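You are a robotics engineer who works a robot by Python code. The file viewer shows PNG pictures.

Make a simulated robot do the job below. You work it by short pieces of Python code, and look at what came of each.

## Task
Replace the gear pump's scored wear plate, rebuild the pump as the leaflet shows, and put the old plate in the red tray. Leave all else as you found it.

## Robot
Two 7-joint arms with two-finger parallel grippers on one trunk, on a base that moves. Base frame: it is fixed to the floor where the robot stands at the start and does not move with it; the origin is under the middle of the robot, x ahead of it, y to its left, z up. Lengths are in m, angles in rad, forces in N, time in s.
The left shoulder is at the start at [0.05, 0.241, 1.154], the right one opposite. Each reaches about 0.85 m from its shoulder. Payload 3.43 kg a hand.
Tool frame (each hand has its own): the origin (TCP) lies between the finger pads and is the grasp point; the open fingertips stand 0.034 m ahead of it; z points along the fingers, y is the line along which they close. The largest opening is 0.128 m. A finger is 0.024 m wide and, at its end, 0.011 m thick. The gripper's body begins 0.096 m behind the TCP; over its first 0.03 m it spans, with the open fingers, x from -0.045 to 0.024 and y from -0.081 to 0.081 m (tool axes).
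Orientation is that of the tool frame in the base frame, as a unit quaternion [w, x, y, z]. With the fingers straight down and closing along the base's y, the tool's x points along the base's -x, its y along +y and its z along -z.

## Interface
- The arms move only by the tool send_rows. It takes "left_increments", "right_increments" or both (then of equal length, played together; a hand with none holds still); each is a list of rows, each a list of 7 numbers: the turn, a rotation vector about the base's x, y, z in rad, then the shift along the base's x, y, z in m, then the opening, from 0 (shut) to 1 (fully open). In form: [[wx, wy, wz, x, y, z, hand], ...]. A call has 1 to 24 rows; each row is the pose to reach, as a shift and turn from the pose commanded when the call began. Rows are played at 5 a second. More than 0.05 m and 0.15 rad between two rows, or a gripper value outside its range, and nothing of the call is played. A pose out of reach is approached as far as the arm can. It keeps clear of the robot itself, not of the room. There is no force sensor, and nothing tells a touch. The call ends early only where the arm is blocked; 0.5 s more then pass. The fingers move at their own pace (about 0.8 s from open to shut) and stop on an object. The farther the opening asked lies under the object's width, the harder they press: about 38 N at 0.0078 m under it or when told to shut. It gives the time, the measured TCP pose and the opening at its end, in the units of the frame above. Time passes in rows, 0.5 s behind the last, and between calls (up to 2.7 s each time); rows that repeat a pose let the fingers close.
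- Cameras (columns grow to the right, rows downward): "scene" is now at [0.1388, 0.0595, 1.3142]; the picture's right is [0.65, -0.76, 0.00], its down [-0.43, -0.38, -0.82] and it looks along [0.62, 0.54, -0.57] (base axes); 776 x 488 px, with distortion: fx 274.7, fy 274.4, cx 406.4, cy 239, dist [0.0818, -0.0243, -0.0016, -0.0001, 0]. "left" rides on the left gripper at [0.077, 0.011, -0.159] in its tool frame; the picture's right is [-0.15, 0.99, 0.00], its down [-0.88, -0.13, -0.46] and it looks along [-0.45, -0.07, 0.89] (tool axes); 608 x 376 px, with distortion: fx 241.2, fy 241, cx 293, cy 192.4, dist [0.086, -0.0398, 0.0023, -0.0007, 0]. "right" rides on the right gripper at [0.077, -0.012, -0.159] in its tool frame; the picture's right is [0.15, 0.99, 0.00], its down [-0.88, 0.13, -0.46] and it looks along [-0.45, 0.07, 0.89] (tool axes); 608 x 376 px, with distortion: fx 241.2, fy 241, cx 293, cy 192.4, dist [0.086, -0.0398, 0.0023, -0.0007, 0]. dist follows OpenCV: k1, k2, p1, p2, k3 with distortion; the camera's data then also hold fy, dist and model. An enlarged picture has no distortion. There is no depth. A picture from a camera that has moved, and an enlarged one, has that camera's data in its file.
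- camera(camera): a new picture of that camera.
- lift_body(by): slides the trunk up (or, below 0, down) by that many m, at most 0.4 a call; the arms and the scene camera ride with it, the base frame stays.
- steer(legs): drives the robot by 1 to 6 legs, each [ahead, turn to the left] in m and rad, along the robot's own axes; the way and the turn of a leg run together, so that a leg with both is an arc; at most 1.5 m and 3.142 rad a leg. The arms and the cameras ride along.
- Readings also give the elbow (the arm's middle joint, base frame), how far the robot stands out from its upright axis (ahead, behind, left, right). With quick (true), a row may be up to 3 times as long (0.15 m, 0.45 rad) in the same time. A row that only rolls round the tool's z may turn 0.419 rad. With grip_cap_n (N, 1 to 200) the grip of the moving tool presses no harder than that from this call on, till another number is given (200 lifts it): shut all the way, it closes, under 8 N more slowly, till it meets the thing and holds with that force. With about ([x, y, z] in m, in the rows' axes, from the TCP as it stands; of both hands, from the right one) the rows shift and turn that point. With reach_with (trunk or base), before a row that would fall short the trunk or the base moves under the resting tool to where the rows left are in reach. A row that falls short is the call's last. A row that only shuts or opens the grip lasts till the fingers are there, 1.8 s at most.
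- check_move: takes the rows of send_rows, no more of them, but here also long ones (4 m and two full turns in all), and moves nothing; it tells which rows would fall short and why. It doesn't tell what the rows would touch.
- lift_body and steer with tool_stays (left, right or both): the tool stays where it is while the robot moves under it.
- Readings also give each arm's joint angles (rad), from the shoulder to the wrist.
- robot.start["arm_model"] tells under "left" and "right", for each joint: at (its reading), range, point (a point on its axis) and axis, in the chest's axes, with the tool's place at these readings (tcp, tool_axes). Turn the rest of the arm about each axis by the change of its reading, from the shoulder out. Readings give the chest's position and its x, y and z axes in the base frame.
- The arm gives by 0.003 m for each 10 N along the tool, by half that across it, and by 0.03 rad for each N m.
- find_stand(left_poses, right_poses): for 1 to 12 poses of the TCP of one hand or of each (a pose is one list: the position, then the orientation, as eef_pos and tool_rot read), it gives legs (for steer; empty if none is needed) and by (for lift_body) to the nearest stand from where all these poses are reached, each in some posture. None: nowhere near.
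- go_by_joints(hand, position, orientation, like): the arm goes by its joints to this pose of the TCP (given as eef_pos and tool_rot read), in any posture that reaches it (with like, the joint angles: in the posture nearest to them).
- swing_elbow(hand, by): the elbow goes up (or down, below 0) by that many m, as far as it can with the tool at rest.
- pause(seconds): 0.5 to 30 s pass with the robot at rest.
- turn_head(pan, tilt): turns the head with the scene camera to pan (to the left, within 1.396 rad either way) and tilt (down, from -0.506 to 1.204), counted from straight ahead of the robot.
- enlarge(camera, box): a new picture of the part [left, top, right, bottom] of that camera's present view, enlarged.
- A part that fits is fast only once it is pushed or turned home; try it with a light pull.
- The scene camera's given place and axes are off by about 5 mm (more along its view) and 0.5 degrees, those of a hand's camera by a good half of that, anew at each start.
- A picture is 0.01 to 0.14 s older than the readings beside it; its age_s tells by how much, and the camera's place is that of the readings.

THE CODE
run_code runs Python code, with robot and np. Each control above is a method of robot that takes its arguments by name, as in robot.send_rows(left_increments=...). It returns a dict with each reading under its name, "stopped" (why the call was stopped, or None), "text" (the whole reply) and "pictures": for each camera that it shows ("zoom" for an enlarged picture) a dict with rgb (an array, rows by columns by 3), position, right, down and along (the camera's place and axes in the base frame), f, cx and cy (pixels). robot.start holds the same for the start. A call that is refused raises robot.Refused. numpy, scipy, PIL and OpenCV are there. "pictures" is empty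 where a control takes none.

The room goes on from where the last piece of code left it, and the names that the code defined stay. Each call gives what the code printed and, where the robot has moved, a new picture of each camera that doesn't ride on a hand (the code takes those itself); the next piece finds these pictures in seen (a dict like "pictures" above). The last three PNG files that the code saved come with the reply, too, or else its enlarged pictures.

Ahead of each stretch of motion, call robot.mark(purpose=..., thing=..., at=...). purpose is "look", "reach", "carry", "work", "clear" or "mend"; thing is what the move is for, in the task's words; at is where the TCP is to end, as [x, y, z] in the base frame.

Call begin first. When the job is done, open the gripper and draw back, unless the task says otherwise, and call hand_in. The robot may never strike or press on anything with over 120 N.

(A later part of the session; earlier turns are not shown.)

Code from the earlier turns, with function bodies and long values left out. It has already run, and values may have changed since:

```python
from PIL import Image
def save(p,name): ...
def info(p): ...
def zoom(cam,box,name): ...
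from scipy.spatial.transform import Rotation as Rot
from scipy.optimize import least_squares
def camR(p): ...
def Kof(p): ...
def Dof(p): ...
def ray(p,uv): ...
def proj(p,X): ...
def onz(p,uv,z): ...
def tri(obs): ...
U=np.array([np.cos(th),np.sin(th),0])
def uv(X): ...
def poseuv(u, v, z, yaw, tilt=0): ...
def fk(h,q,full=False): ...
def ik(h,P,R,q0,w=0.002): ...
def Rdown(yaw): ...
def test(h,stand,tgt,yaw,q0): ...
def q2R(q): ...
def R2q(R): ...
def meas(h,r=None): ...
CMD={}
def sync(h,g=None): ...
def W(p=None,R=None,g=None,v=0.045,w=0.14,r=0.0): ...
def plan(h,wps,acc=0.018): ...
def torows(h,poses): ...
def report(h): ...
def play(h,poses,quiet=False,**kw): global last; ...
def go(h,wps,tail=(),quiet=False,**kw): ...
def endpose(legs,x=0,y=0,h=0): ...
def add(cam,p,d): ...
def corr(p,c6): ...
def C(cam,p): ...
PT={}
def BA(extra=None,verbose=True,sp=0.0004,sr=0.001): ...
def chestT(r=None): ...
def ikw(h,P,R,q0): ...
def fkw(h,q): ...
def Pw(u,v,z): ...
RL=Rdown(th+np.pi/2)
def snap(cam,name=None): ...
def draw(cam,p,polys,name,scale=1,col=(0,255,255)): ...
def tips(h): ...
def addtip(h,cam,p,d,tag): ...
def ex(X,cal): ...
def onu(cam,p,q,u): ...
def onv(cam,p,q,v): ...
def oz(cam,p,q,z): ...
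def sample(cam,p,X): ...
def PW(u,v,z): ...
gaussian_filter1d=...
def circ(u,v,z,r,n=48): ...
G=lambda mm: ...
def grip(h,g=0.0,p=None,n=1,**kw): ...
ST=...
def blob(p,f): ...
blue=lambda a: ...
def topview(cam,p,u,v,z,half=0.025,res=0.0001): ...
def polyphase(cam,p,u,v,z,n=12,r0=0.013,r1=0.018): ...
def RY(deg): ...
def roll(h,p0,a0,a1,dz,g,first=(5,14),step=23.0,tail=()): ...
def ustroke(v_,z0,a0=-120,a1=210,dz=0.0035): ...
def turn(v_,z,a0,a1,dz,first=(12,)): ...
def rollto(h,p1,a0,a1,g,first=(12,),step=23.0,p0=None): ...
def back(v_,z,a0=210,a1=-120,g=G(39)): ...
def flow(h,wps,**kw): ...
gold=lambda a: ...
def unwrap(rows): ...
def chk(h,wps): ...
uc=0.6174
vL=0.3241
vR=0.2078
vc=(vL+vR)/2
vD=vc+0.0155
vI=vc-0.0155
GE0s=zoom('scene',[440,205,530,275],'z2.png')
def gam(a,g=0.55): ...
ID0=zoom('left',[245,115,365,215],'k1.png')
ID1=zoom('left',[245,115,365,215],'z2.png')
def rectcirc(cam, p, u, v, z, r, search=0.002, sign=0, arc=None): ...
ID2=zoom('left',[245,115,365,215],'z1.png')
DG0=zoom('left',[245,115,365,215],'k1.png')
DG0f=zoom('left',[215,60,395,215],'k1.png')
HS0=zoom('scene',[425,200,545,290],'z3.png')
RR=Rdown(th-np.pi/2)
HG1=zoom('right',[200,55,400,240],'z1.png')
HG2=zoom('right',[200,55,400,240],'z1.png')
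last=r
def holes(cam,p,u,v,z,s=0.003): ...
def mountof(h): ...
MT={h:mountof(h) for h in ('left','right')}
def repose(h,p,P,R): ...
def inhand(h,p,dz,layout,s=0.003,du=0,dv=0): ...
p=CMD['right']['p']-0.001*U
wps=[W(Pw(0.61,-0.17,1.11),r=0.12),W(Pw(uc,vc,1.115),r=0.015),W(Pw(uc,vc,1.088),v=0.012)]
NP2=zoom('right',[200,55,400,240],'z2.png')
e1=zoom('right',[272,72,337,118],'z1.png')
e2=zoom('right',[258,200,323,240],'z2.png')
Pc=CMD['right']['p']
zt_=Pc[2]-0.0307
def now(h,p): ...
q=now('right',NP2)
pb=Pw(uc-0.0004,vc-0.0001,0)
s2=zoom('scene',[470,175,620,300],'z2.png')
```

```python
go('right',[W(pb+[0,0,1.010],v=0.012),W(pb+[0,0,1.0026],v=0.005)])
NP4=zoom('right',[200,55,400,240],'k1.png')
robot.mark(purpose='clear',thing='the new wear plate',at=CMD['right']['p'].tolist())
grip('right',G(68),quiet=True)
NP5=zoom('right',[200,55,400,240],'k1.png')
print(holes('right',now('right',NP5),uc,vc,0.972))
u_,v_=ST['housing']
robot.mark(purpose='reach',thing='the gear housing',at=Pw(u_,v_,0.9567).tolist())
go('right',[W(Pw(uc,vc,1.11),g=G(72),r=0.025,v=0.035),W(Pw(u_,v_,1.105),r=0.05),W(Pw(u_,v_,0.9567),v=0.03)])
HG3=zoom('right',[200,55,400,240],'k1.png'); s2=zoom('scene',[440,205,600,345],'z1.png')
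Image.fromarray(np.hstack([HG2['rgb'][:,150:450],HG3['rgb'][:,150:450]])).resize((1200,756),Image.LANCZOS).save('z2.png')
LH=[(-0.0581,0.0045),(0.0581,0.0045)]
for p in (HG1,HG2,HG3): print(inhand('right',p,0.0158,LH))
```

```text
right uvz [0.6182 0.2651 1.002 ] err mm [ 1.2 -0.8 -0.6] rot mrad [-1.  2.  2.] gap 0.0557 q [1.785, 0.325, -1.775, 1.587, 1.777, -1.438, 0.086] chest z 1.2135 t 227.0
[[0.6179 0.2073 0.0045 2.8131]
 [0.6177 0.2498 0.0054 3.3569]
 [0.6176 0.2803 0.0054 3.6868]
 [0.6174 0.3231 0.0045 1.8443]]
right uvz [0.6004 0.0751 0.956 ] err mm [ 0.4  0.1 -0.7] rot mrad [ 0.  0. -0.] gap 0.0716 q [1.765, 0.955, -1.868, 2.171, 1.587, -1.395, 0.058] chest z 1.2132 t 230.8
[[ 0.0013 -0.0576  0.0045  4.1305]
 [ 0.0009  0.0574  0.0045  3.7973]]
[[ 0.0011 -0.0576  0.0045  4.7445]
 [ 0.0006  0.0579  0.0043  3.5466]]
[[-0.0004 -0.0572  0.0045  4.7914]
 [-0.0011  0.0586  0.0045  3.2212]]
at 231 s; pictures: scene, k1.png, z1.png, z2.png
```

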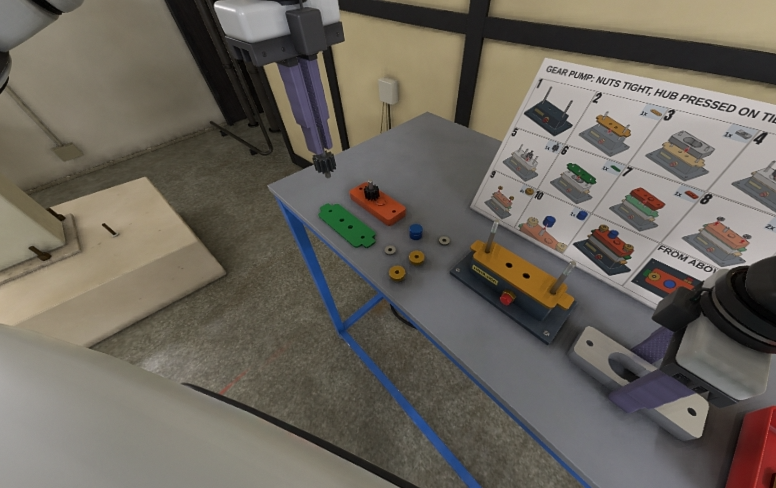

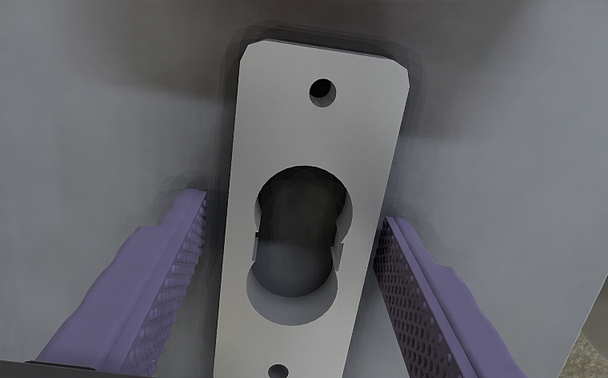

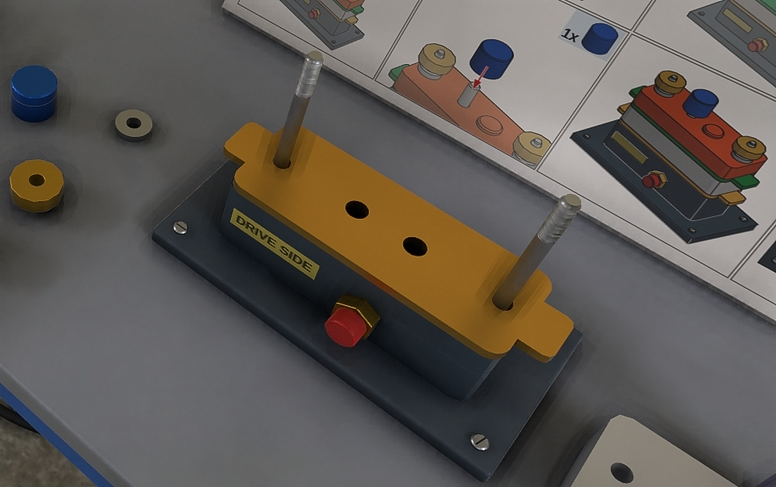

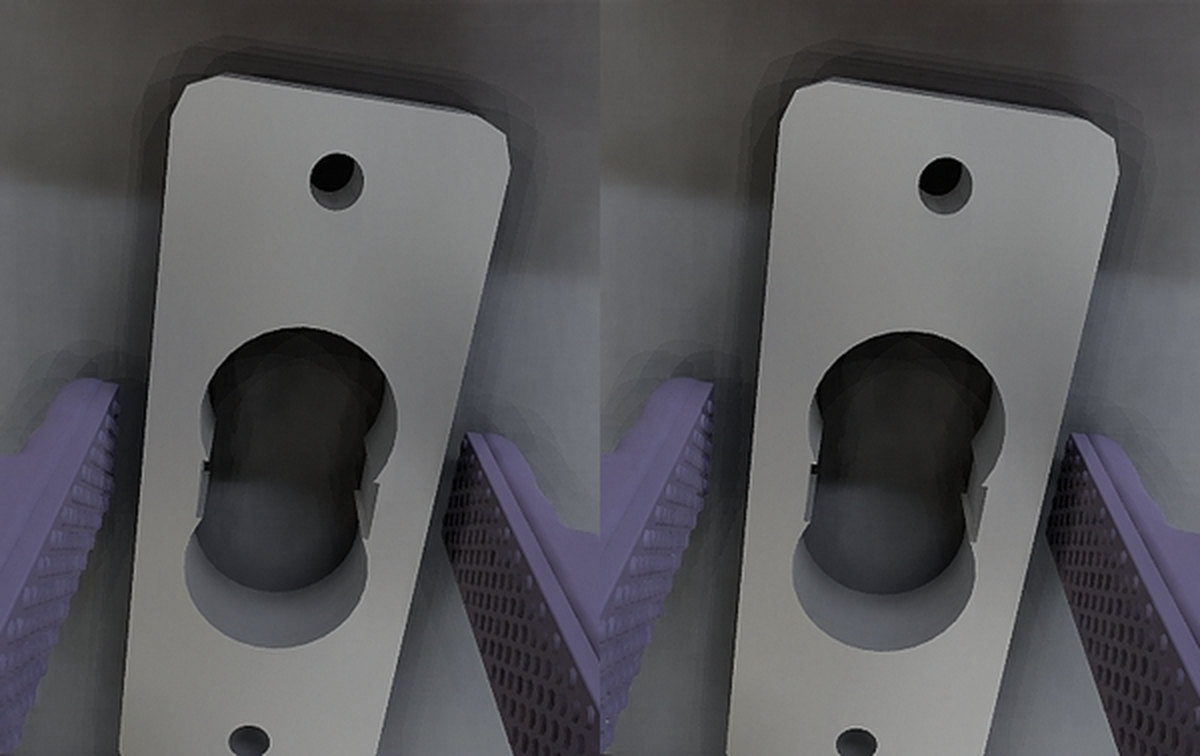

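```python
robot.mark(purpose='carry',thing='the gear housing, onto the studs',at=Pw(uc,vc,1.012).tolist())
p=CMD['right']['p']+Pw(-0.0012,0.0003,0)
grip('right',0.0,p=p,quiet=True)
go('right',[W(p+[0,0,0.02],v=0.012),W(p+[0,0,0.155],v=0.04,r=0.045),W(pb+[0,0,1.115],r=0.012),W(pb+[0,0,1.089],v=0.01)])
HG4=zoom('right',[200,55,400,240],'z1.png'); e1=zoom('right',[272,72,337,118],'z2.png'); s2=zoom('scene',[470,175,620,300],'z3.png')
print(inhand('right',HG4,0.0158,LH))
zt_=CMD['right']['p'][2]-0.0158
print('near hole',rectcirc('right',now('right',e1),uc,vR,zt_,0.0045,0.003),'far',rectcirc('right',now('right',HG4),uc,vL,zt_,0.0045,0.003))
print('scene holes',rectcirc('scene',s2,uc,vR,zt_,0.0045,0.003),rectcirc('scene',s2,uc,vL,zt_,0.0045,0.003))
print('screw now',rectcirc('right',now('right',HG4),0.5785,0.1819,0.9287,0.0038,0.003),'screw at plate hover',rectcirc('right',repose('right',NP2,Pw(uc,vc,1.0905),RR),0.5785,0.1819,0.9287,0.0038,0.003))
```

```text
right uvz [0.6156 0.2657 1.0875] err mm [-1.4 -0.1 -1.5] rot mrad [ 0.  0. -0.] gap 0.0557 q [1.929, 0.319, -1.695, 1.536, 1.909, -1.576, 0.054] chest z 1.2138 t 234.9
[[ 0.0014 -0.0572  0.0045  4.2035]
 [ 0.0007  0.0584  0.0043  3.2583]]
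near hole [0.6182 0.2087 0.0045 4.1856] far [0.6177 0.3243 0.0043 3.251 ]
scene holes [0.6149 0.2083 0.0045 4.0834] [0.6145 0.324  0.0045 3.7587]
screw now [0.5812 0.1826 0.0035 3.0663] screw at plate hover [0.58   0.182  0.0035 3.1588]
at 235 s; pictures: scene, z1.png, z2.png, z3.png
```

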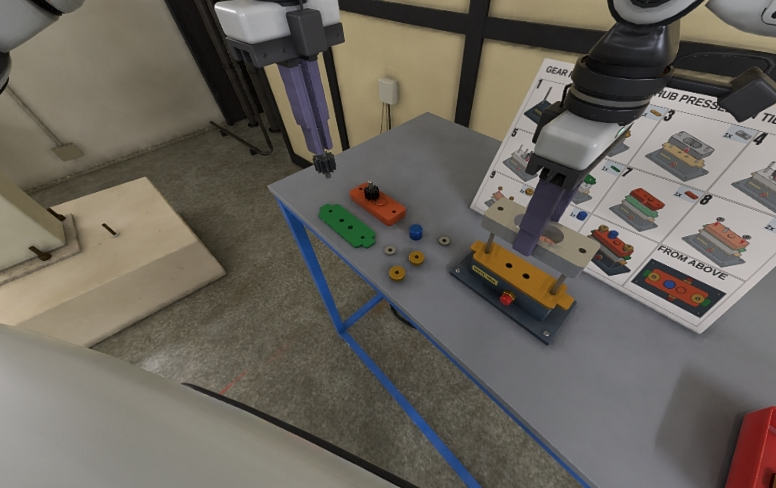

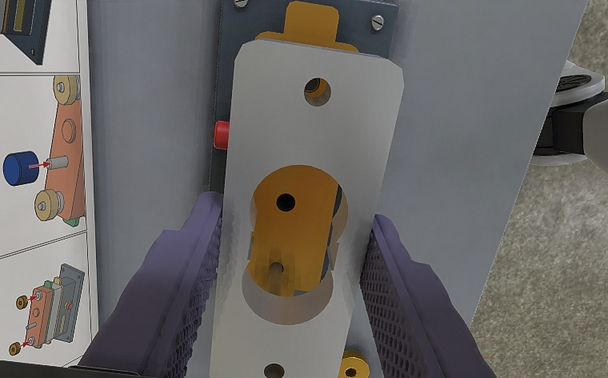

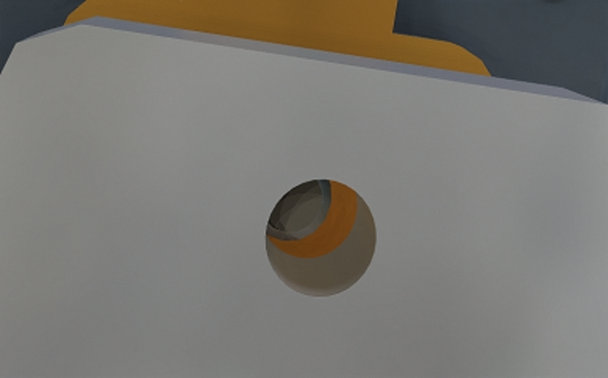

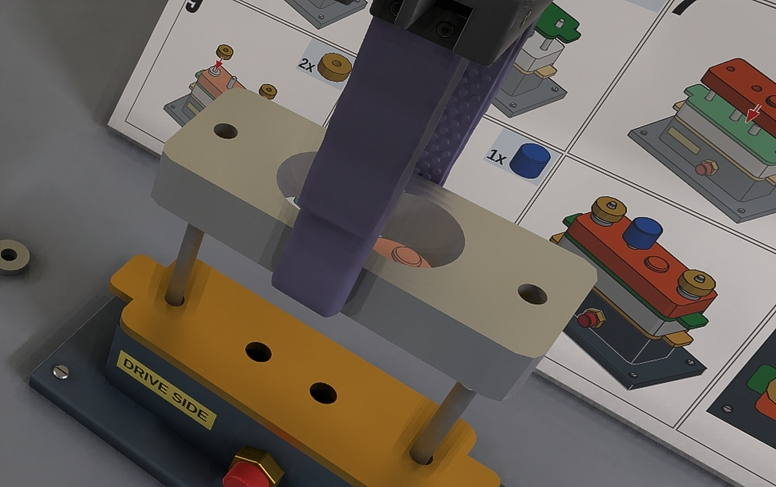

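```python
q=now('right',e1)
print('stud',oz('right',q,(297,205),1.045),rectcirc('right',q,0.6188,0.208,1.045,0.003,0.0015,arc=(60,270)))
print('hole bottom',rectcirc('right',q,0.618,0.2085,CMD['right']['p'][2]-0.0398,0.0045,0.0015,arc=(60,230)))
draw('right',q,[circ(0.6182,0.2087,CMD['right']['p'][2]-z,0.0045) for z in (0.0158,0.0398)]+[circ(0.6192,0.2082,1.045,0.003),circ(0.6192,0.2082,1.0435,0.004)],'z1.png',2)
print('scene plate holes',rectcirc('scene',s2,uc,vI,0.972,0.0054,0.003),rectcirc('scene',s2,uc,vD,0.972,0.0054,0.003))
```

```text
stud [0.619  0.2092 1.045 ] [0.6188 0.2093 0.0027 2.1968]
hole bottom [0.6182 0.2089 0.0043 2.4503]
scene plate holes [0.617  0.2504 0.0054 3.8157] [0.617  0.281  0.0054 3.73  ]
at 235 s; pictures: z1.png
```

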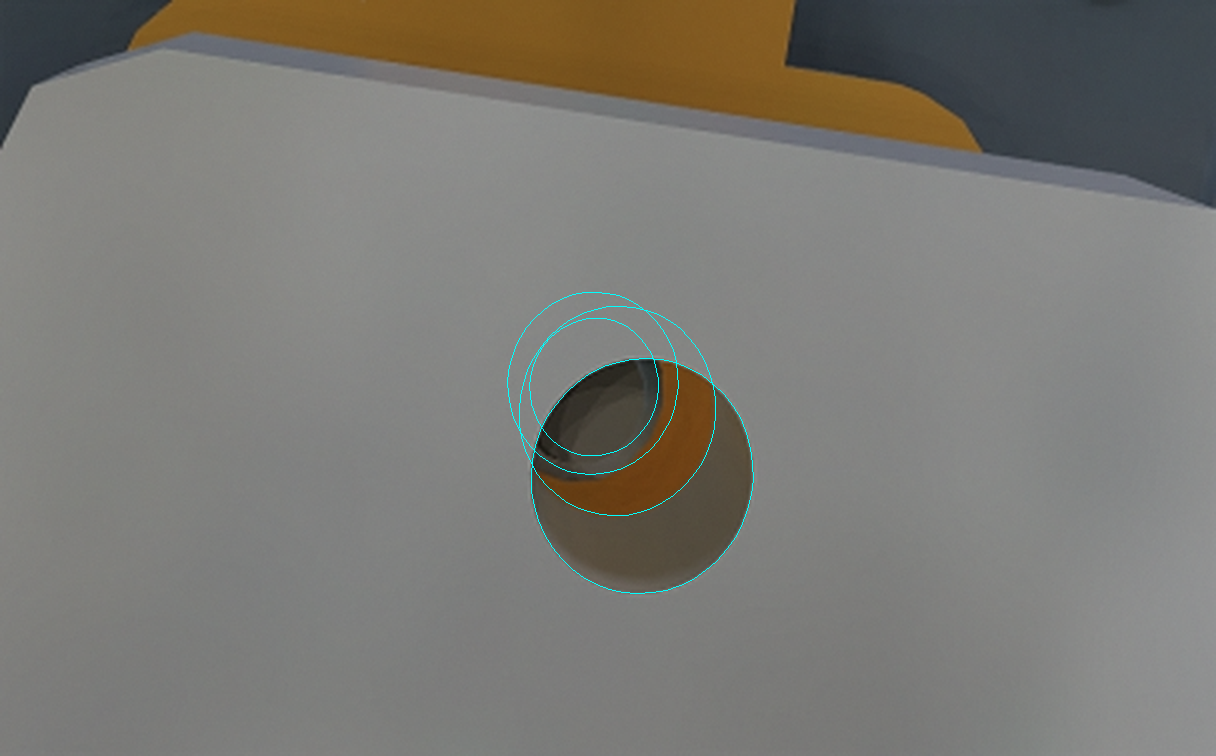

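```python
ph=pb+Pw(0.0013,0,0)
go('right',[W(ph+[0,0,1.087],v=0.002),W(ph+[0,0,1.072],v=0.004)])
HG5=zoom('right',[200,55,400,240],'z1.png'); e1=zoom('right',[272,72,337,118],'z2.png'); s2=zoom('scene',[470,175,620,300],'z3.png')
print(inhand('right',HG5,0.0158,LH))
```

```text
right uvz [0.6183 0.2666 1.0714] err mm [ 0.   0.7 -0.6] rot mrad [-3.  0. -3.] gap 0.0557 q [1.899, 0.321, -1.709, 1.541, 1.883, -1.553, 0.056] chest z 1.2138 t 236.2
[[ 0.0014 -0.0572  0.0045  4.48  ]
 [ 0.0007  0.0584  0.0043  3.3009]]
at 236 s; pictures: scene, z1.png, z2.png, z3.png
```

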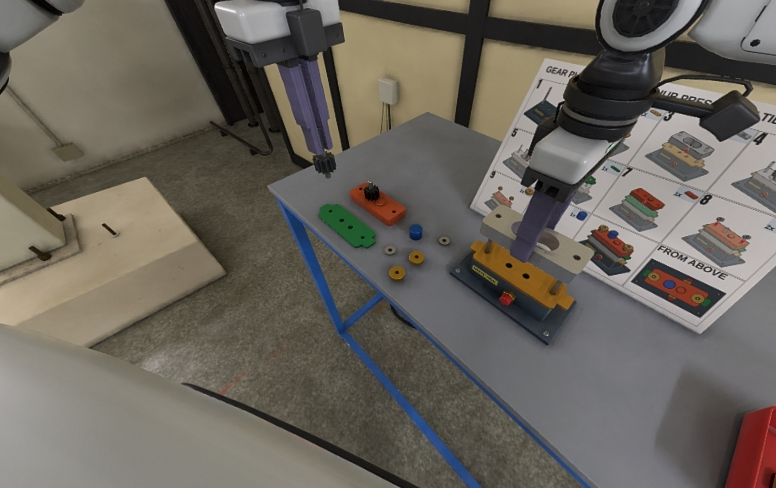

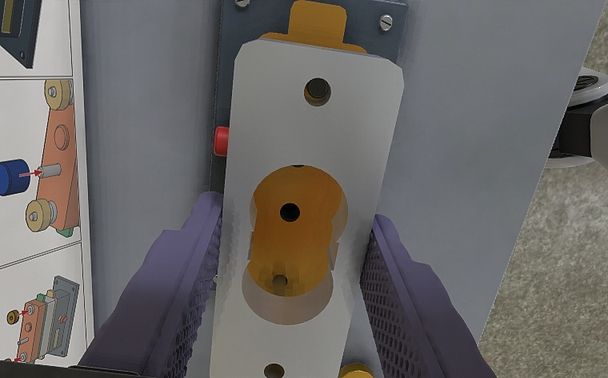

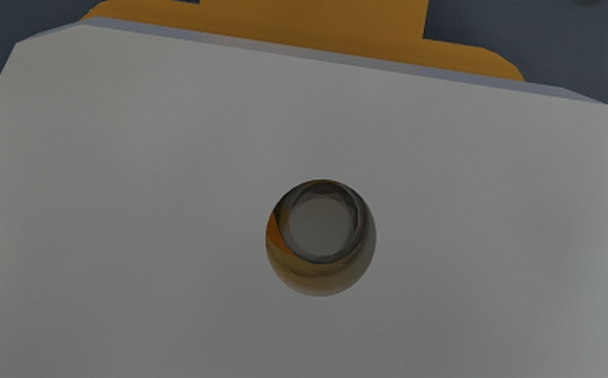

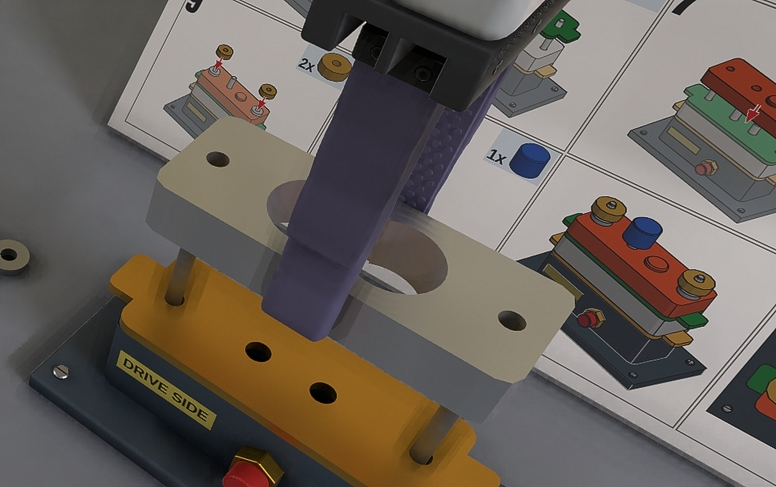

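```python
ph=ph-0.0005*U
go('right',[W(ph+[0,0,1.02],v=0.011),W(ph+[0,0,1.0117],v=0.005)])
robot.mark(purpose='clear',thing='the gear housing',at=Pw(0.58,-0.12,1.15).tolist())
grip('right',G(72),quiet=True)
HG6=zoom('right',[200,55,400,240],'z1.png'); print(inhand('right',HG6,0.0158,LH))
go('right',[W(ph+[0,0,1.125],r=0.035,v=0.035),W(Pw(0.60,-0.14,1.15),g=G(90))])
robot.mark(purpose='carry',thing='the drive gear, into the housing',at=Pw(uc,vD,1.0425).tolist())
wps=[W(Pw(uc,vD,1.155),RL,r=0.02),W(Pw(uc,vD,1.074),v=0.018)]
if chk('left',wps): go('left',wps)
DG2=zoom('left',[215,60,395,215],'z2.png'); s2=zoom('scene',[470,195,590,295],'z3.png')
```

```text
right uvz [0.6171 0.2647 1.0098] err mm [-0.7 -1.2 -1.9] rot mrad [ 0.  0. -3.] gap 0.0557 q [1.803, 0.326, -1.77, 1.585, 1.792, -1.449, 0.084] chest z 1.2154 t 237.9
[[-0.0004 -0.0582  0.0045  2.5808]
 [-0.0004  0.0579  0.0043  2.6646]]
right uvz [ 0.5983 -0.1169  1.1481] err mm [-1.7 23.1 -1.9] rot mrad [-4.  2.  5.] gap 0.0891 q [2.953, 1.484, -2.356, 2.142, 1.998, -2.012, -0.436] chest z 1.2123 t 242.2
14 rows every row is in reach
left uvz [0.6195 0.2815 1.0746] err mm [2.1 0.1 0.6] rot mrad [3. 3. 5.] gap 0.0091 q [1.801, 0.065, -1.58, 1.29, 1.789, -1.642, -0.763] chest z 1.2152 t 245.3
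at 245 s; pictures: scene, z1.png, z2.png, z3.png
```

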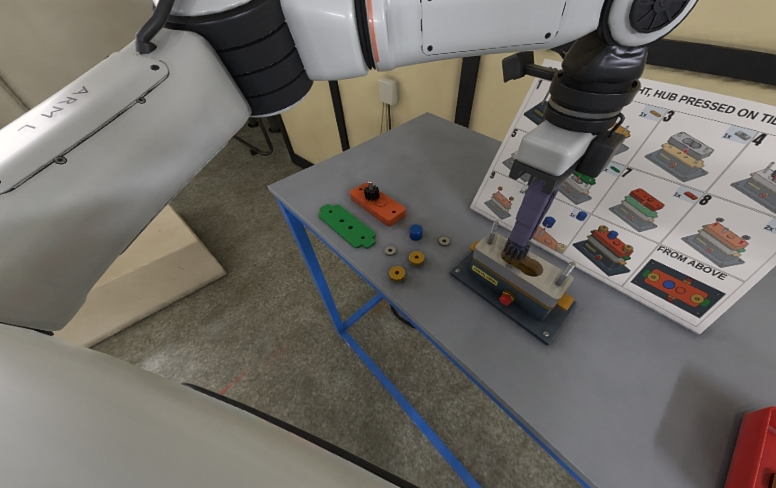

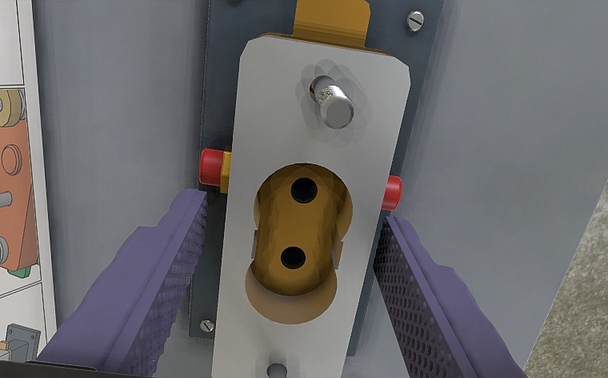

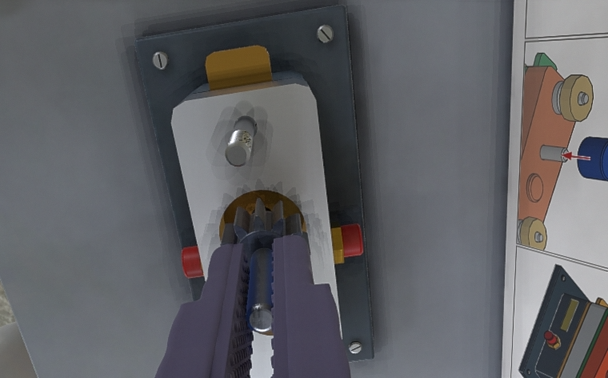

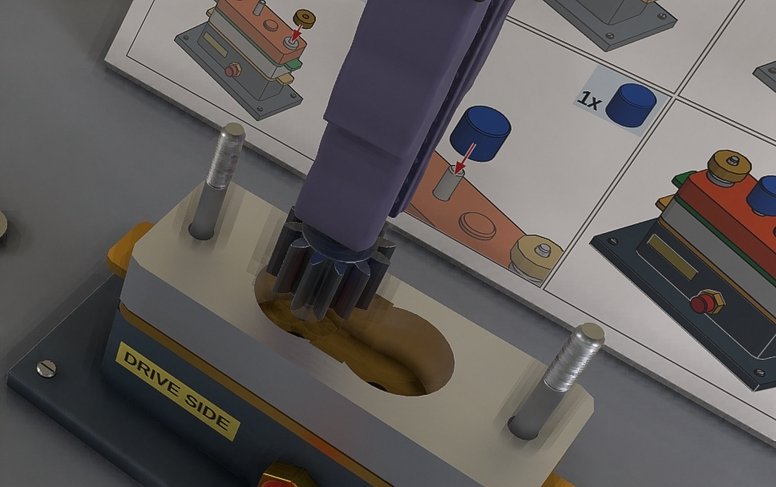

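```python
report('right')
RAD=dict(sNL=0.0036,sNR=0.0036,sFL=0.0036,sFR=0.0036,stL=0.003,stR=0.003,shD=0.004,shI=0.004)
def pnp(h,items,P0,R0,verbose=True):
    obs=[]
    for p,names in items:
        q=repose(h,p,P0,R0)
        for n in names:
            if isinstance(n,tuple): obs.append((p,n[0],np.array(n[1],float))); continue
            X=uv(PT[n]); c=rectcirc(h,q,X[0],X[1],X[2],RAD[n],0.003)
            obs.append((p,n,proj(C(h,q),Pw(c[0],c[1],X[2]))[0]))
    def f(x):
        P=P0+x[:3]; R=Rot.from_rotvec(x[3:]).as_matrix()@R0
        return np.r_[np.concatenate([(proj(C(h,repose(h,p,P,R)),PT[n])[0]-q)/p['f']/0.0008 for p,n,q in obs]),x[:3]/np.array([.003,.003,.001]),x[3:]/0.004]
    s=least_squares(f,np.zeros(6),x_scale=0.001); P=P0+s.x[:3]; R=Rot.from_rotvec(s.x[3:]).as_matrix()@R0
    if verbose: print('pnp',uv(P),'d mm',np.round(uv(s.x[:3])*1000,1),'rot',np.round(uv(s.x[3:])*1000,1),'res',np.round(s.fun[:2*len(obs)],1))
    return P,R
e1=zoom('left',[235,55,335,135],'z1.png')
Pn,Rn=pnp('left',[(e1,['sNL','sFL','stL']),(DG2,['sFR'])],CMD['left']['p'],CMD['left']['R'])
Po,Ro=pnp('left',[(DG0f,['sNL','sFL','stL'])],Pw(uc,vD+0.0005,1.042),RL)
for dz in (0.0705,0.0865): print(uv(Pn+Rn@[0,0,dz]),uv(Po+Ro@[0,0,dz]))
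save(DG0f,'z2.png')
```

```text
right uvz [ 0.5984 -0.1167  1.1478] err mm [-1.6 23.3 -2.2] rot mrad [-3.  3.  5.] gap 0.0891 q [2.948, 1.489, -2.356, 2.149, 1.991, -2.009, -0.436] chest z 1.2152 t 245.3
pnp [0.6203 0.2818 1.0737] d mm [ 2.9  0.4 -0.3] rot [3.6 3.7 4.9] res [-1.2  0.2  0.6  0.4  0.2 -0.   0.4 -0.8]
pnp [0.6177 0.282  1.0415] d mm [ 0.3  0.  -0.5] rot [2.  1.6 0.1] res [ 0.4 -0.3 -0.6 -0.   0.1  0.2]
[0.62   0.2821 1.0032] [0.6176 0.2821 0.971 ]
[0.6199 0.2822 0.9872] [0.6176 0.2822 0.955 ]
at 245 s; pictures: z1.png, z2.png
```

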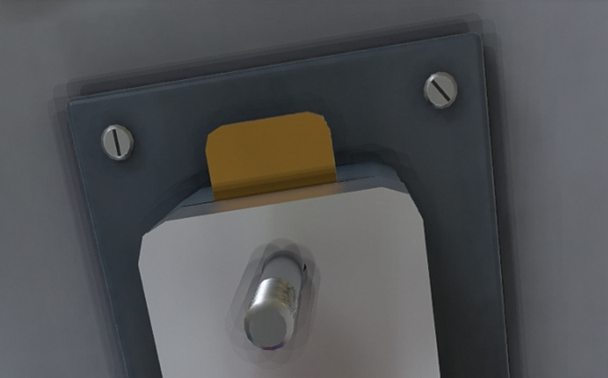

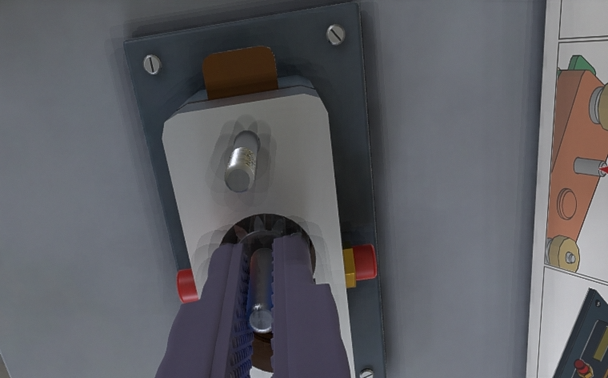

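```python
CMD['left']['p']=CMD['left']['p']+0.0015*U
CMD['left']['R']=Rot.from_rotvec(Pw(0.001,0.001,0.003)).as_matrix()@CMD['left']['R']
pd=Pw(uc-0.0008,vD,0)
go('left',[W(pd+[0,0,1.070],RL,v=0.003),W(pd+[0,0,1.0605],v=0.004)])
DG2=zoom('left',[215,60,395,215],'z2.png'); e1=zoom('left',[235,55,335,135],'z1.png')
Pn,Rn=pnp('left',[(e1,['sNL','sFL','stL']),(DG2,['sFR'])],CMD['left']['p'],CMD['left']['R'])
print(uv(Pn+Rn@[0,0,0.0865]))
```

```text
left uvz [0.617  0.2817 1.0665] err mm [0.4 0.3 6. ] rot mrad [0. 3. 5.] gap 0.0091 q [1.784, 0.072, -1.583, 1.307, 1.777, -1.628, -0.754] chest z 1.2135 t 246.3
pnp [0.618  0.2811 1.0644] d mm [ 1.4 -0.3  3.9] rot [2.5 1.9 5.4] res [-1.9  0.1  1.  -0.7  0.2  0.2  0.7  0.8]
[0.6178 0.2814 0.9779]
at 246 s; pictures: scene, z2.png, z1.png
```

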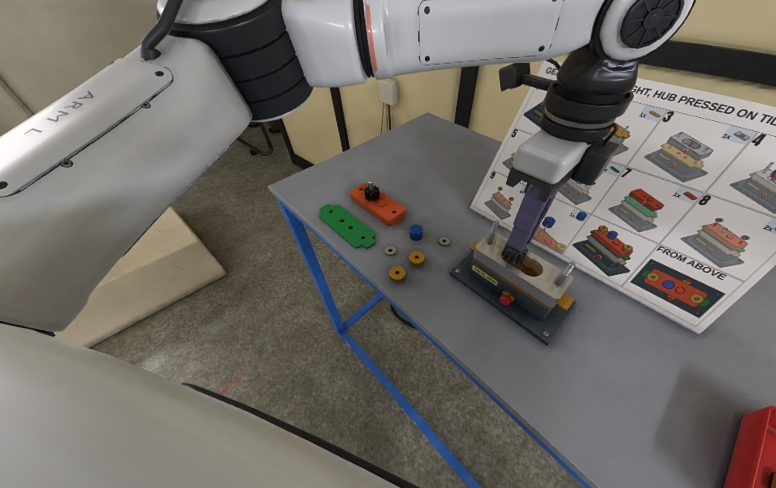

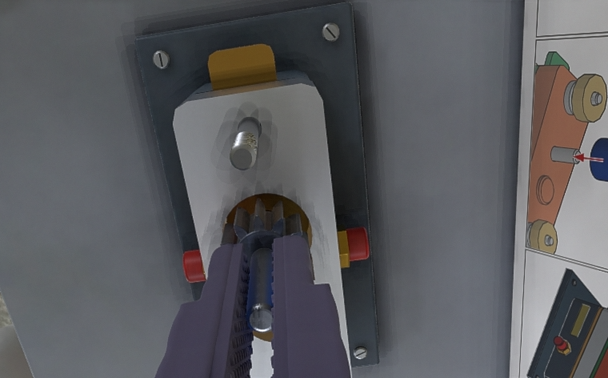

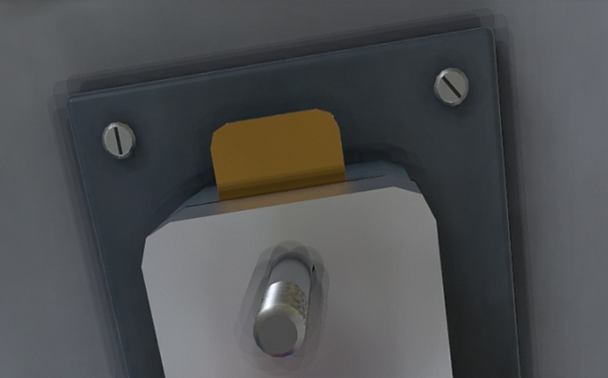

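```python
s2=zoom('scene',[492,232,547,282],'k1.png'); e2=zoom('left',[262,128,328,178],'k2.png')
Image.fromarray(gam(s2['rgb'],0.6)).save('z1.png'); Image.fromarray(gam(e2['rgb'],0.6)).save('z2.png')
Pn=Pn.copy(); Pn[2]=1.0662
q=repose('left',e2,Pn,Rn)
print('pocket',rectcirc('left',q,uc,vD,0.996,0.018,0.002,arc=(20,160)))
qo=repose('left',DG0,Po,Ro); print('pocket old',rectcirc('left',qo,uc,vD,0.996,0.018,0.002,arc=(20,160)))
print('scene pocket I',rectcirc('scene',s2,uc,vI,0.996,0.018,0.002,arc=(180,360)),'old',rectcirc('scene',HS0,uc,vI,0.996,0.018,0.002,arc=(180,360)),rectcirc('scene',HS0,uc,vD,0.996,0.018,0.002,arc=(0,180)))
Image.fromarray(gam(np.hstack([topview('scene',s2,uc,vD,0.996,.025,0.00008),topview('left',q,uc,vD,0.996,.025,0.00008)]))).save('z3.png')
```

```text
pocket [0.618  0.2811 0.0183 4.2272]
pocket old [0.6178 0.2814 0.0181 3.9556]
scene pocket I [0.6175 0.2511 0.0181 4.3003] old [0.6174 0.2506 0.0181 4.4406] [0.6174 0.2814 0.0181 4.1054]
at 246 s; pictures: z1.png, z2.png, z3.png
```

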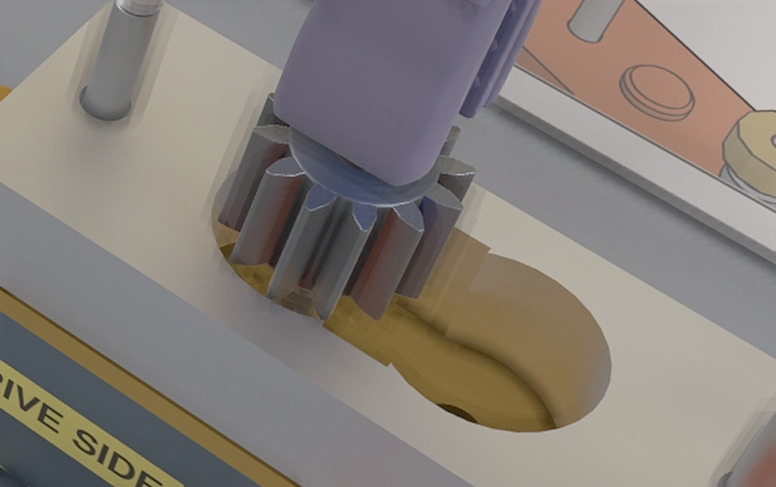

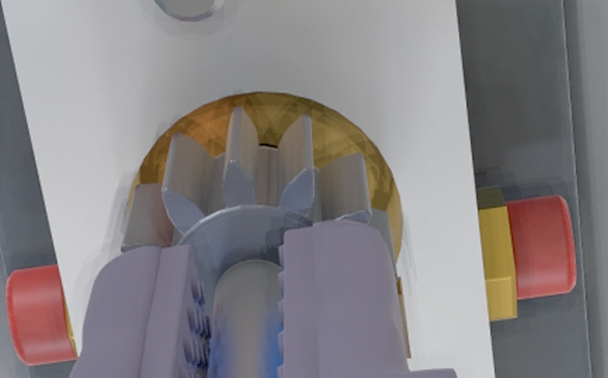

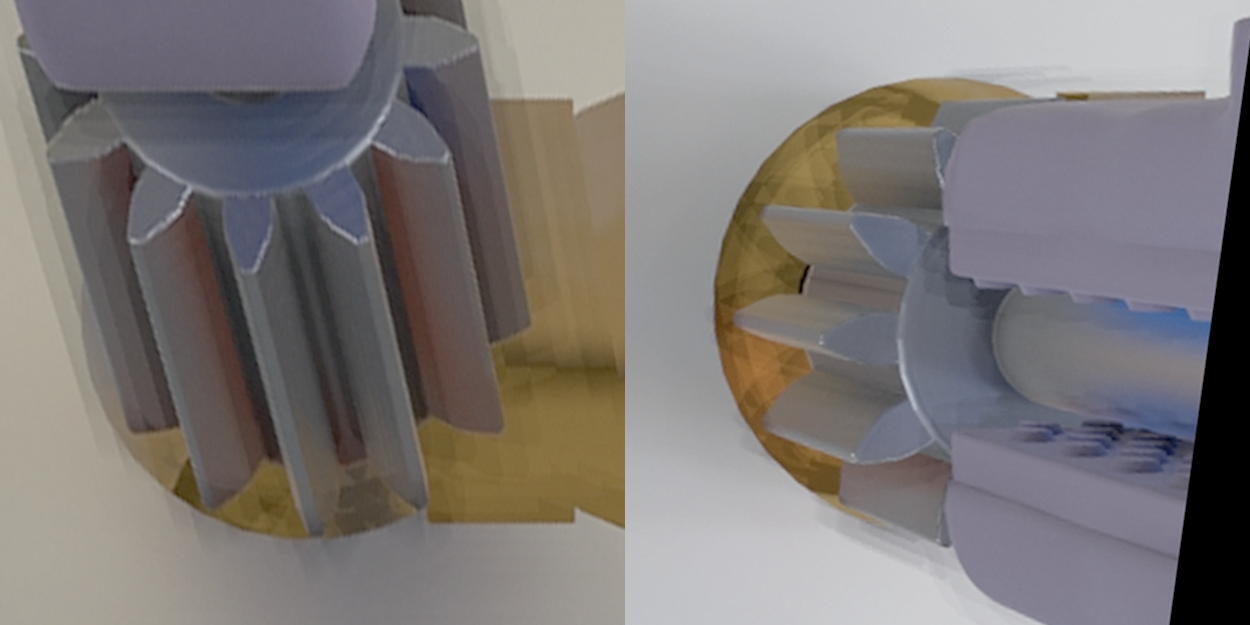

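```python
robot.mark(purpose='mend',thing='the drive gear: ease off the rim and centre it',at=Pw(uc,vD,1.0605).tolist())
pd2=pd+Pw(0.0009,0.0003,0)
go('left',[W(pd+[0,0,1.0685],v=0.005),W(pd2+[0,0,1.069],v=0.001)])
e2=zoom('left',[262,128,328,178],'k2.png'); s2=zoom('scene',[492,232,547,282],'k1.png')
q=now('left',e2); zb=CMD['left']['p'][2]-0.0703
Image.fromarray(gam(np.hstack([topview('scene',s2,uc,vD,0.996,.025,0.00008),topview('left',q,uc,vD,0.996,.025,0.00008),topview('left',q,uc,vD,zb,.025,0.00008)]))).save('z3.png')
print('pocket',rectcirc('left',q,uc,vD,0.996,0.018,0.002,arc=(20,160)))
```

```text
left uvz [0.6164 0.2819 1.0673] err mm [-1.1  0.1 -1.7] rot mrad [3. 3. 5.] gap 0.0091 q [1.787, 0.07, -1.58, 1.307, 1.778, -1.635, -0.752] chest z 1.2146 t 247.2
pocket [0.6175 0.2812 0.0183 3.9975]
at 247 s; pictures: scene, k2.png, k1.png, z3.png
```

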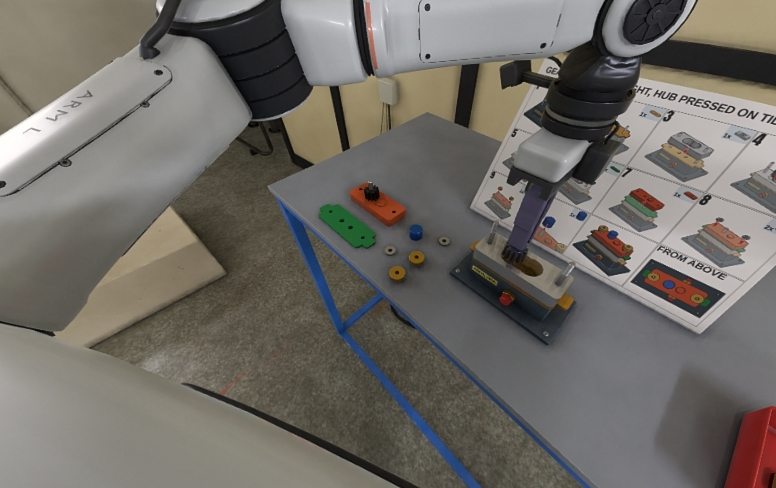

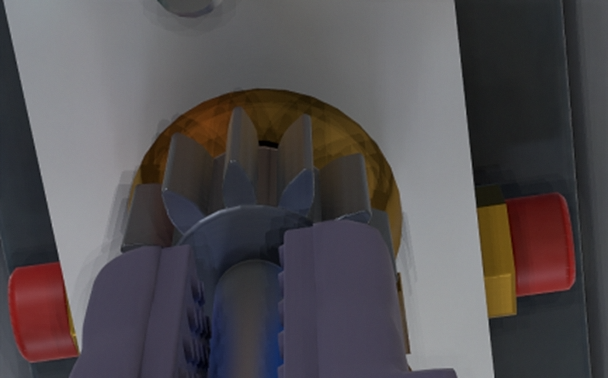

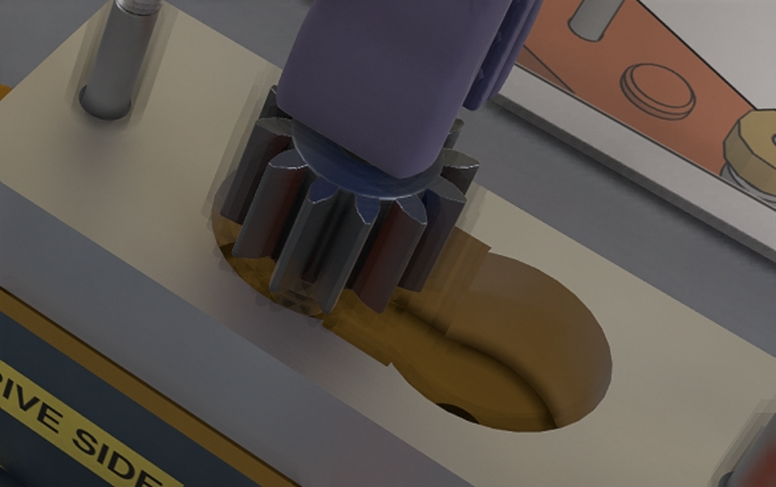

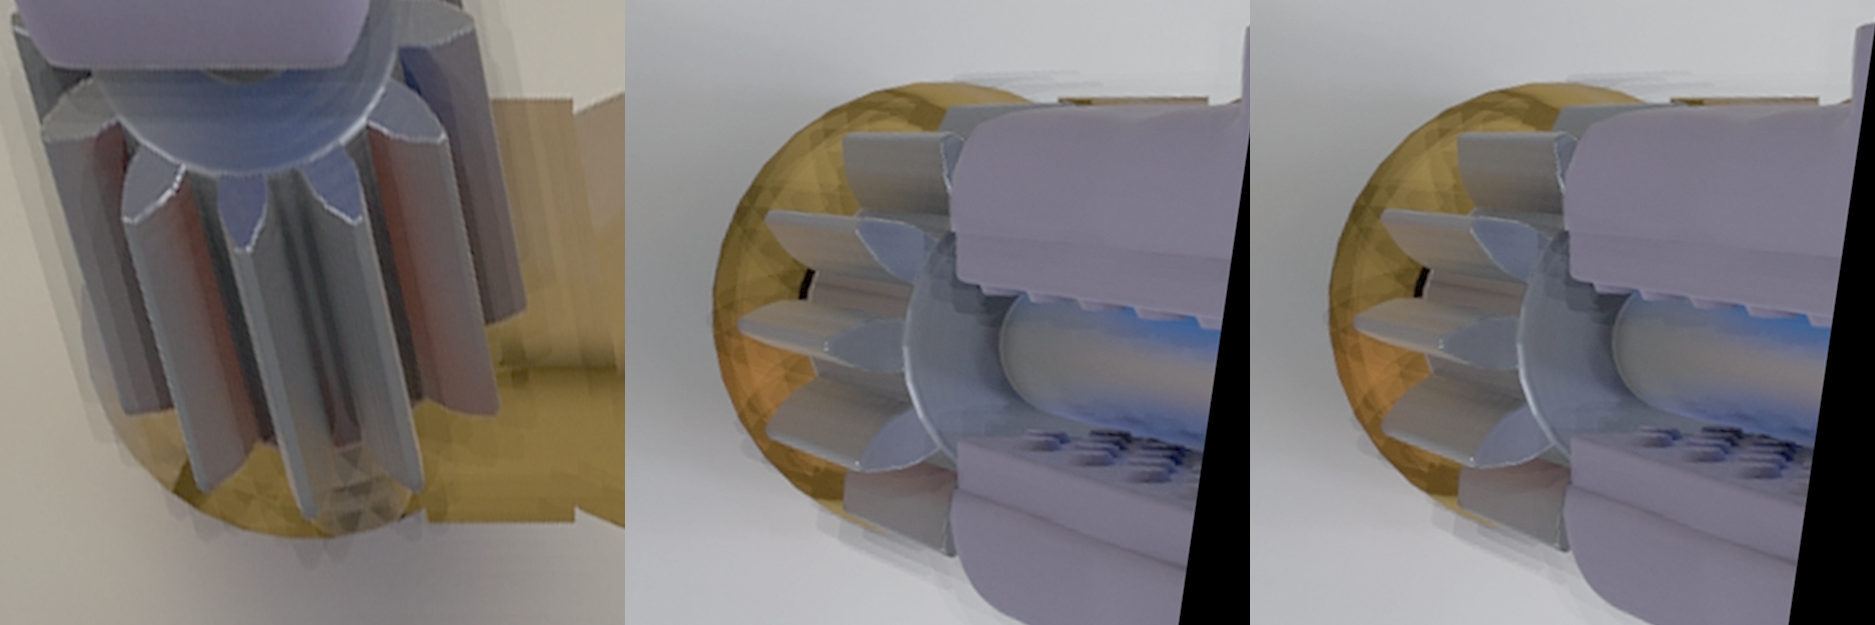

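```python
pd2=pd2+Pw(0.0008,0.0001,0)
go('left',[W(pd2+[0,0,1.069],v=0.002)])
e2=zoom('left',[262,128,328,178],'k2.png')
q=now('left',e2); zb=CMD['left']['p'][2]-0.0703
Image.fromarray(gam(np.hstack([topview('left',q,uc,vD,0.996,.025,0.00008),topview('left',q,uc,vD,zb,.025,0.00008)]))).save('z3.png')
print('pocket',rectcirc('left',q,uc,vD,0.996,0.018,0.002,arc=(20,160)))
```

```text
left uvz [0.6182 0.2824 1.0682] err mm [-0.1  0.6 -0.8] rot mrad [3. 3. 5.] gap 0.0091 q [1.787, 0.07, -1.58, 1.302, 1.778, -1.637, -0.756] chest z 1.2146 t 247.7
pocket [0.6174 0.2805 0.0183 3.7198]
at 248 s; pictures: scene, k2.png, z3.png
```

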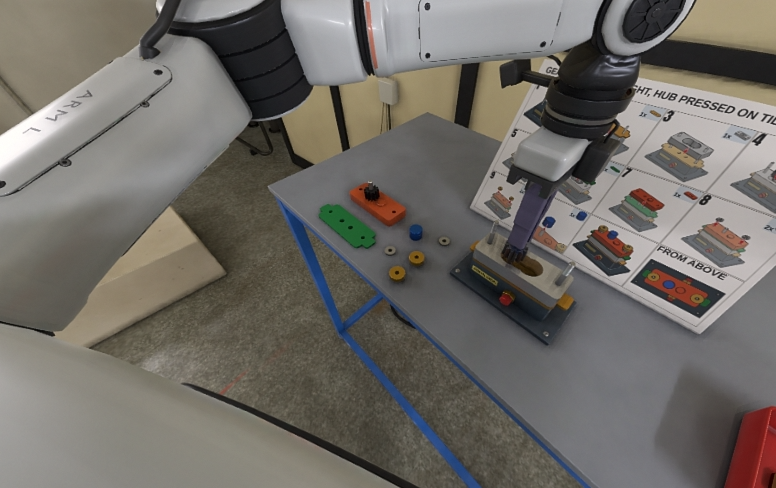

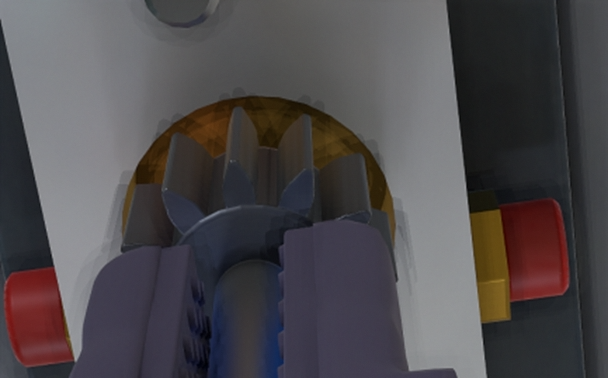

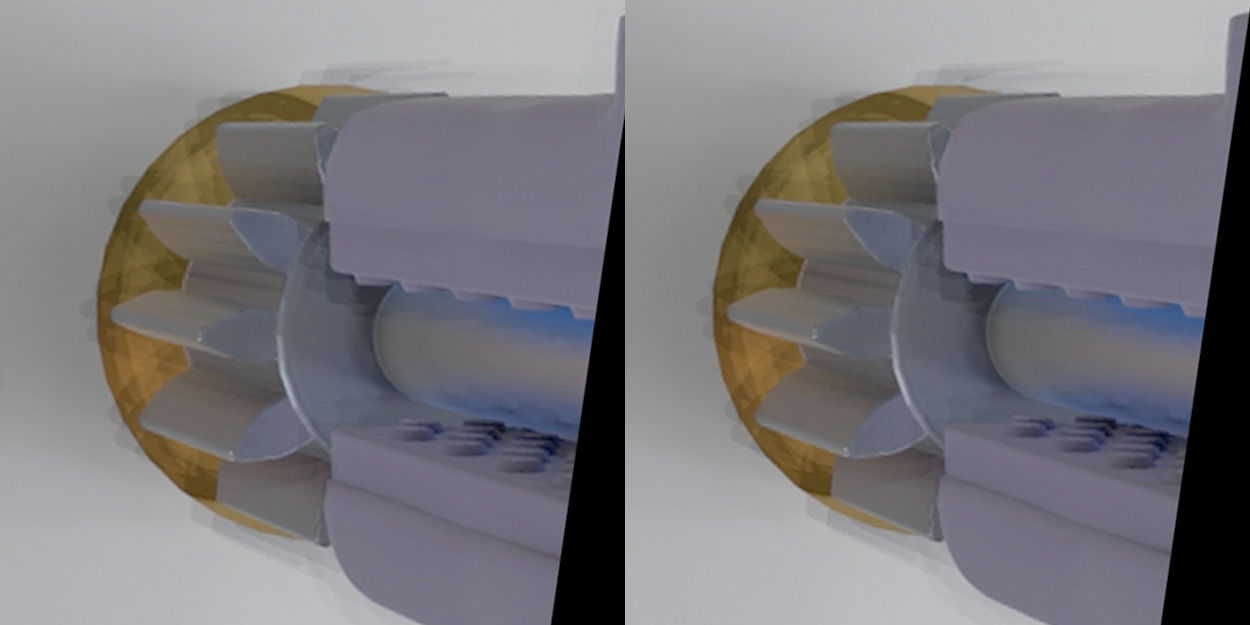

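```python
robot.mark(purpose='carry',thing='the drive gear, into the housing',at=Pw(uc,vD,1.0425).tolist())
pd2=pd2+Pw(-0.0003,-0.0003,0)
def zerr(h): return meas(h)[0][2]-CMD[h]['p'][2]
go('left',[W(pd2+[0,0,1.0615],v=0.003)])
if zerr('left')<0.0025:
    go('left',[W(pd2+[0,0,1.0495],v=0.004)])
    if zerr('left')<0.0025: go('left',[W(pd2+[0,0,1.042],v=0.004)])
DG3=zoom('left',[245,115,365,215],'z1.png'); s2=zoom('scene',[470,205,590,305],'z2.png')
```

```text
left uvz [0.6184 0.28   1.0605] err mm [ 0.4 -1.5 -1. ] rot mrad [3. 3. 5.] gap 0.0091 q [1.775, 0.068, -1.585, 1.307, 1.768, -1.627, -0.752] chest z 1.2146 t 248.6
left uvz [0.6174 0.2811 1.0486] err mm [-0.6 -0.4 -0.9] rot mrad [2. 4. 5.] gap 0.0091 q [1.754, 0.072, -1.595, 1.319, 1.752, -1.609, -0.745] chest z 1.2146 t 249.6
left uvz [0.6183 0.28   1.0419] err mm [ 0.3 -1.6 -0.1] rot mrad [0. 3. 5.] gap 0.0091 q [1.747, 0.075, -1.606, 1.328, 1.747, -1.593, -0.744] chest z 1.2146 t 250.4
at 250 s; pictures: scene, z1.png, z2.png
```

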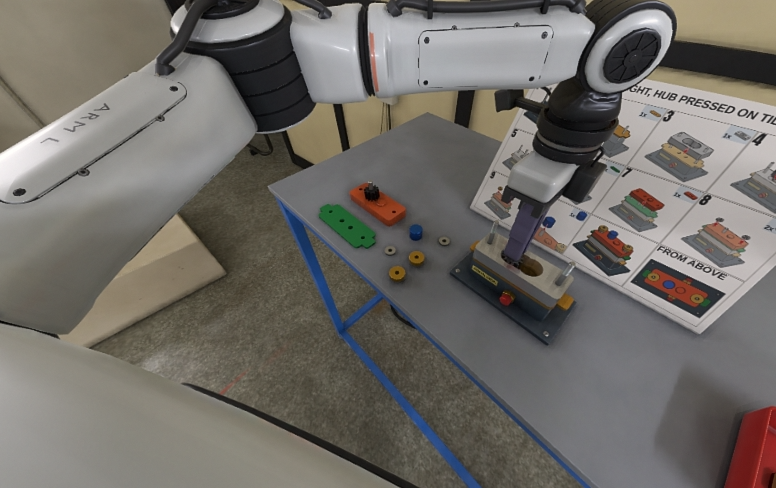

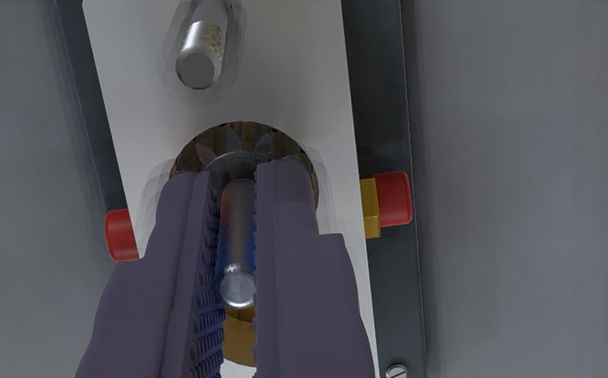

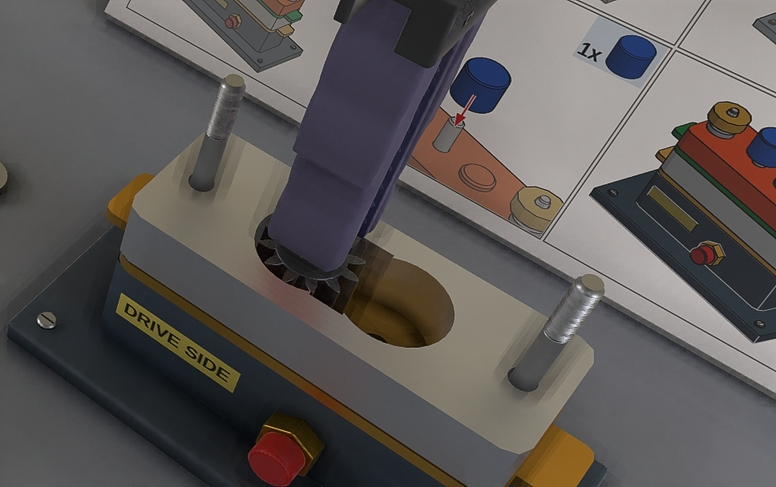

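```python
robot.mark(purpose='clear',thing='the drive gear',at=Pw(uc,vD,1.11).tolist())
grip('left',G(26),quiet=True)
robot.mark(purpose='reach',thing='the idler gear',at=Pw(0.60,0.6187,0.9987).tolist())
wps=[W(pd2+[0,0,1.115],r=0.025,v=0.03),W(Pw(0.60,0.6187,1.10),r=0.05),W(Pw(0.60,0.6187,0.9987),v=0.025)]
if chk('left',wps): go('left',wps)
ID3=zoom('left',[245,115,365,215],'k1.png'); GE1s=zoom('scene',[480,222,570,295],'z1.png')
Image.fromarray(gam(np.hstack([ID2['rgb'][:,100:400],ID3['rgb'][:,100:400]]))).resize((1200,756),Image.LANCZOS).save('z2.png')
def gearphase(cam,p,u,v,z,arc=(0,360)):
    best=(-1,)
    a=np.radians(np.arange(arc[0],arc[1],1.)); rr=np.arange(0.0128,0.0155,0.0003)
    im=sample(cam,p,PW(u+rr[None,:]*np.cos(a[:,None]),v+rr[None,:]*np.sin(a[:,None]),z)).astype(float).sum(2).mean(1)
    im=im-gaussian_filter1d(im,15); c=(im*np.exp(12j*a)).sum(); return round(np.degrees(np.angle(c))/12,1),round(abs(c)/len(a),1)
print('drive phase before',gearphase('scene',GE0s,uc,vD,0.9955,(110,330)),'now',gearphase('scene',GE1s,uc,vD,0.9955,(110,330)))
Image.fromarray(gam(np.hstack([topview('scene',GE0s,uc,vc,0.9955,.04,0.00014),topview('scene',GE1s,uc,vc,0.9955,.04,0.00014)]))).save('z3.png')
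for p in (ID0,ID1,ID2,ID3): print(inhand('left',p,0.0173,[(0,0.004)]))
```

```text
15 rows every row is in reach
left uvz [0.6008 0.6173 0.998 ] err mm [ 0.8 -1.4 -0.7] rot mrad [3. 3. 5.] gap 0.0261 q [1.644, 0.6, -1.637, 1.084, 1.635, -1.578, -1.515] chest z 1.2128 t 254.6
drive phase before (np.float64(0.2), np.float64(40.4)) now (np.float64(-0.2), np.float64(35.0))
[[-0.0008 -0.0003  0.0039  2.2739]]
[[-0.0008 -0.0003  0.0039  2.9047]]
[[-0.001   0.0009  0.0039  3.4463]]
[[0.0001 0.0019 0.0039 3.354 ]]
at 255 s; pictures: scene, z1.png, z2.png, z3.png
```

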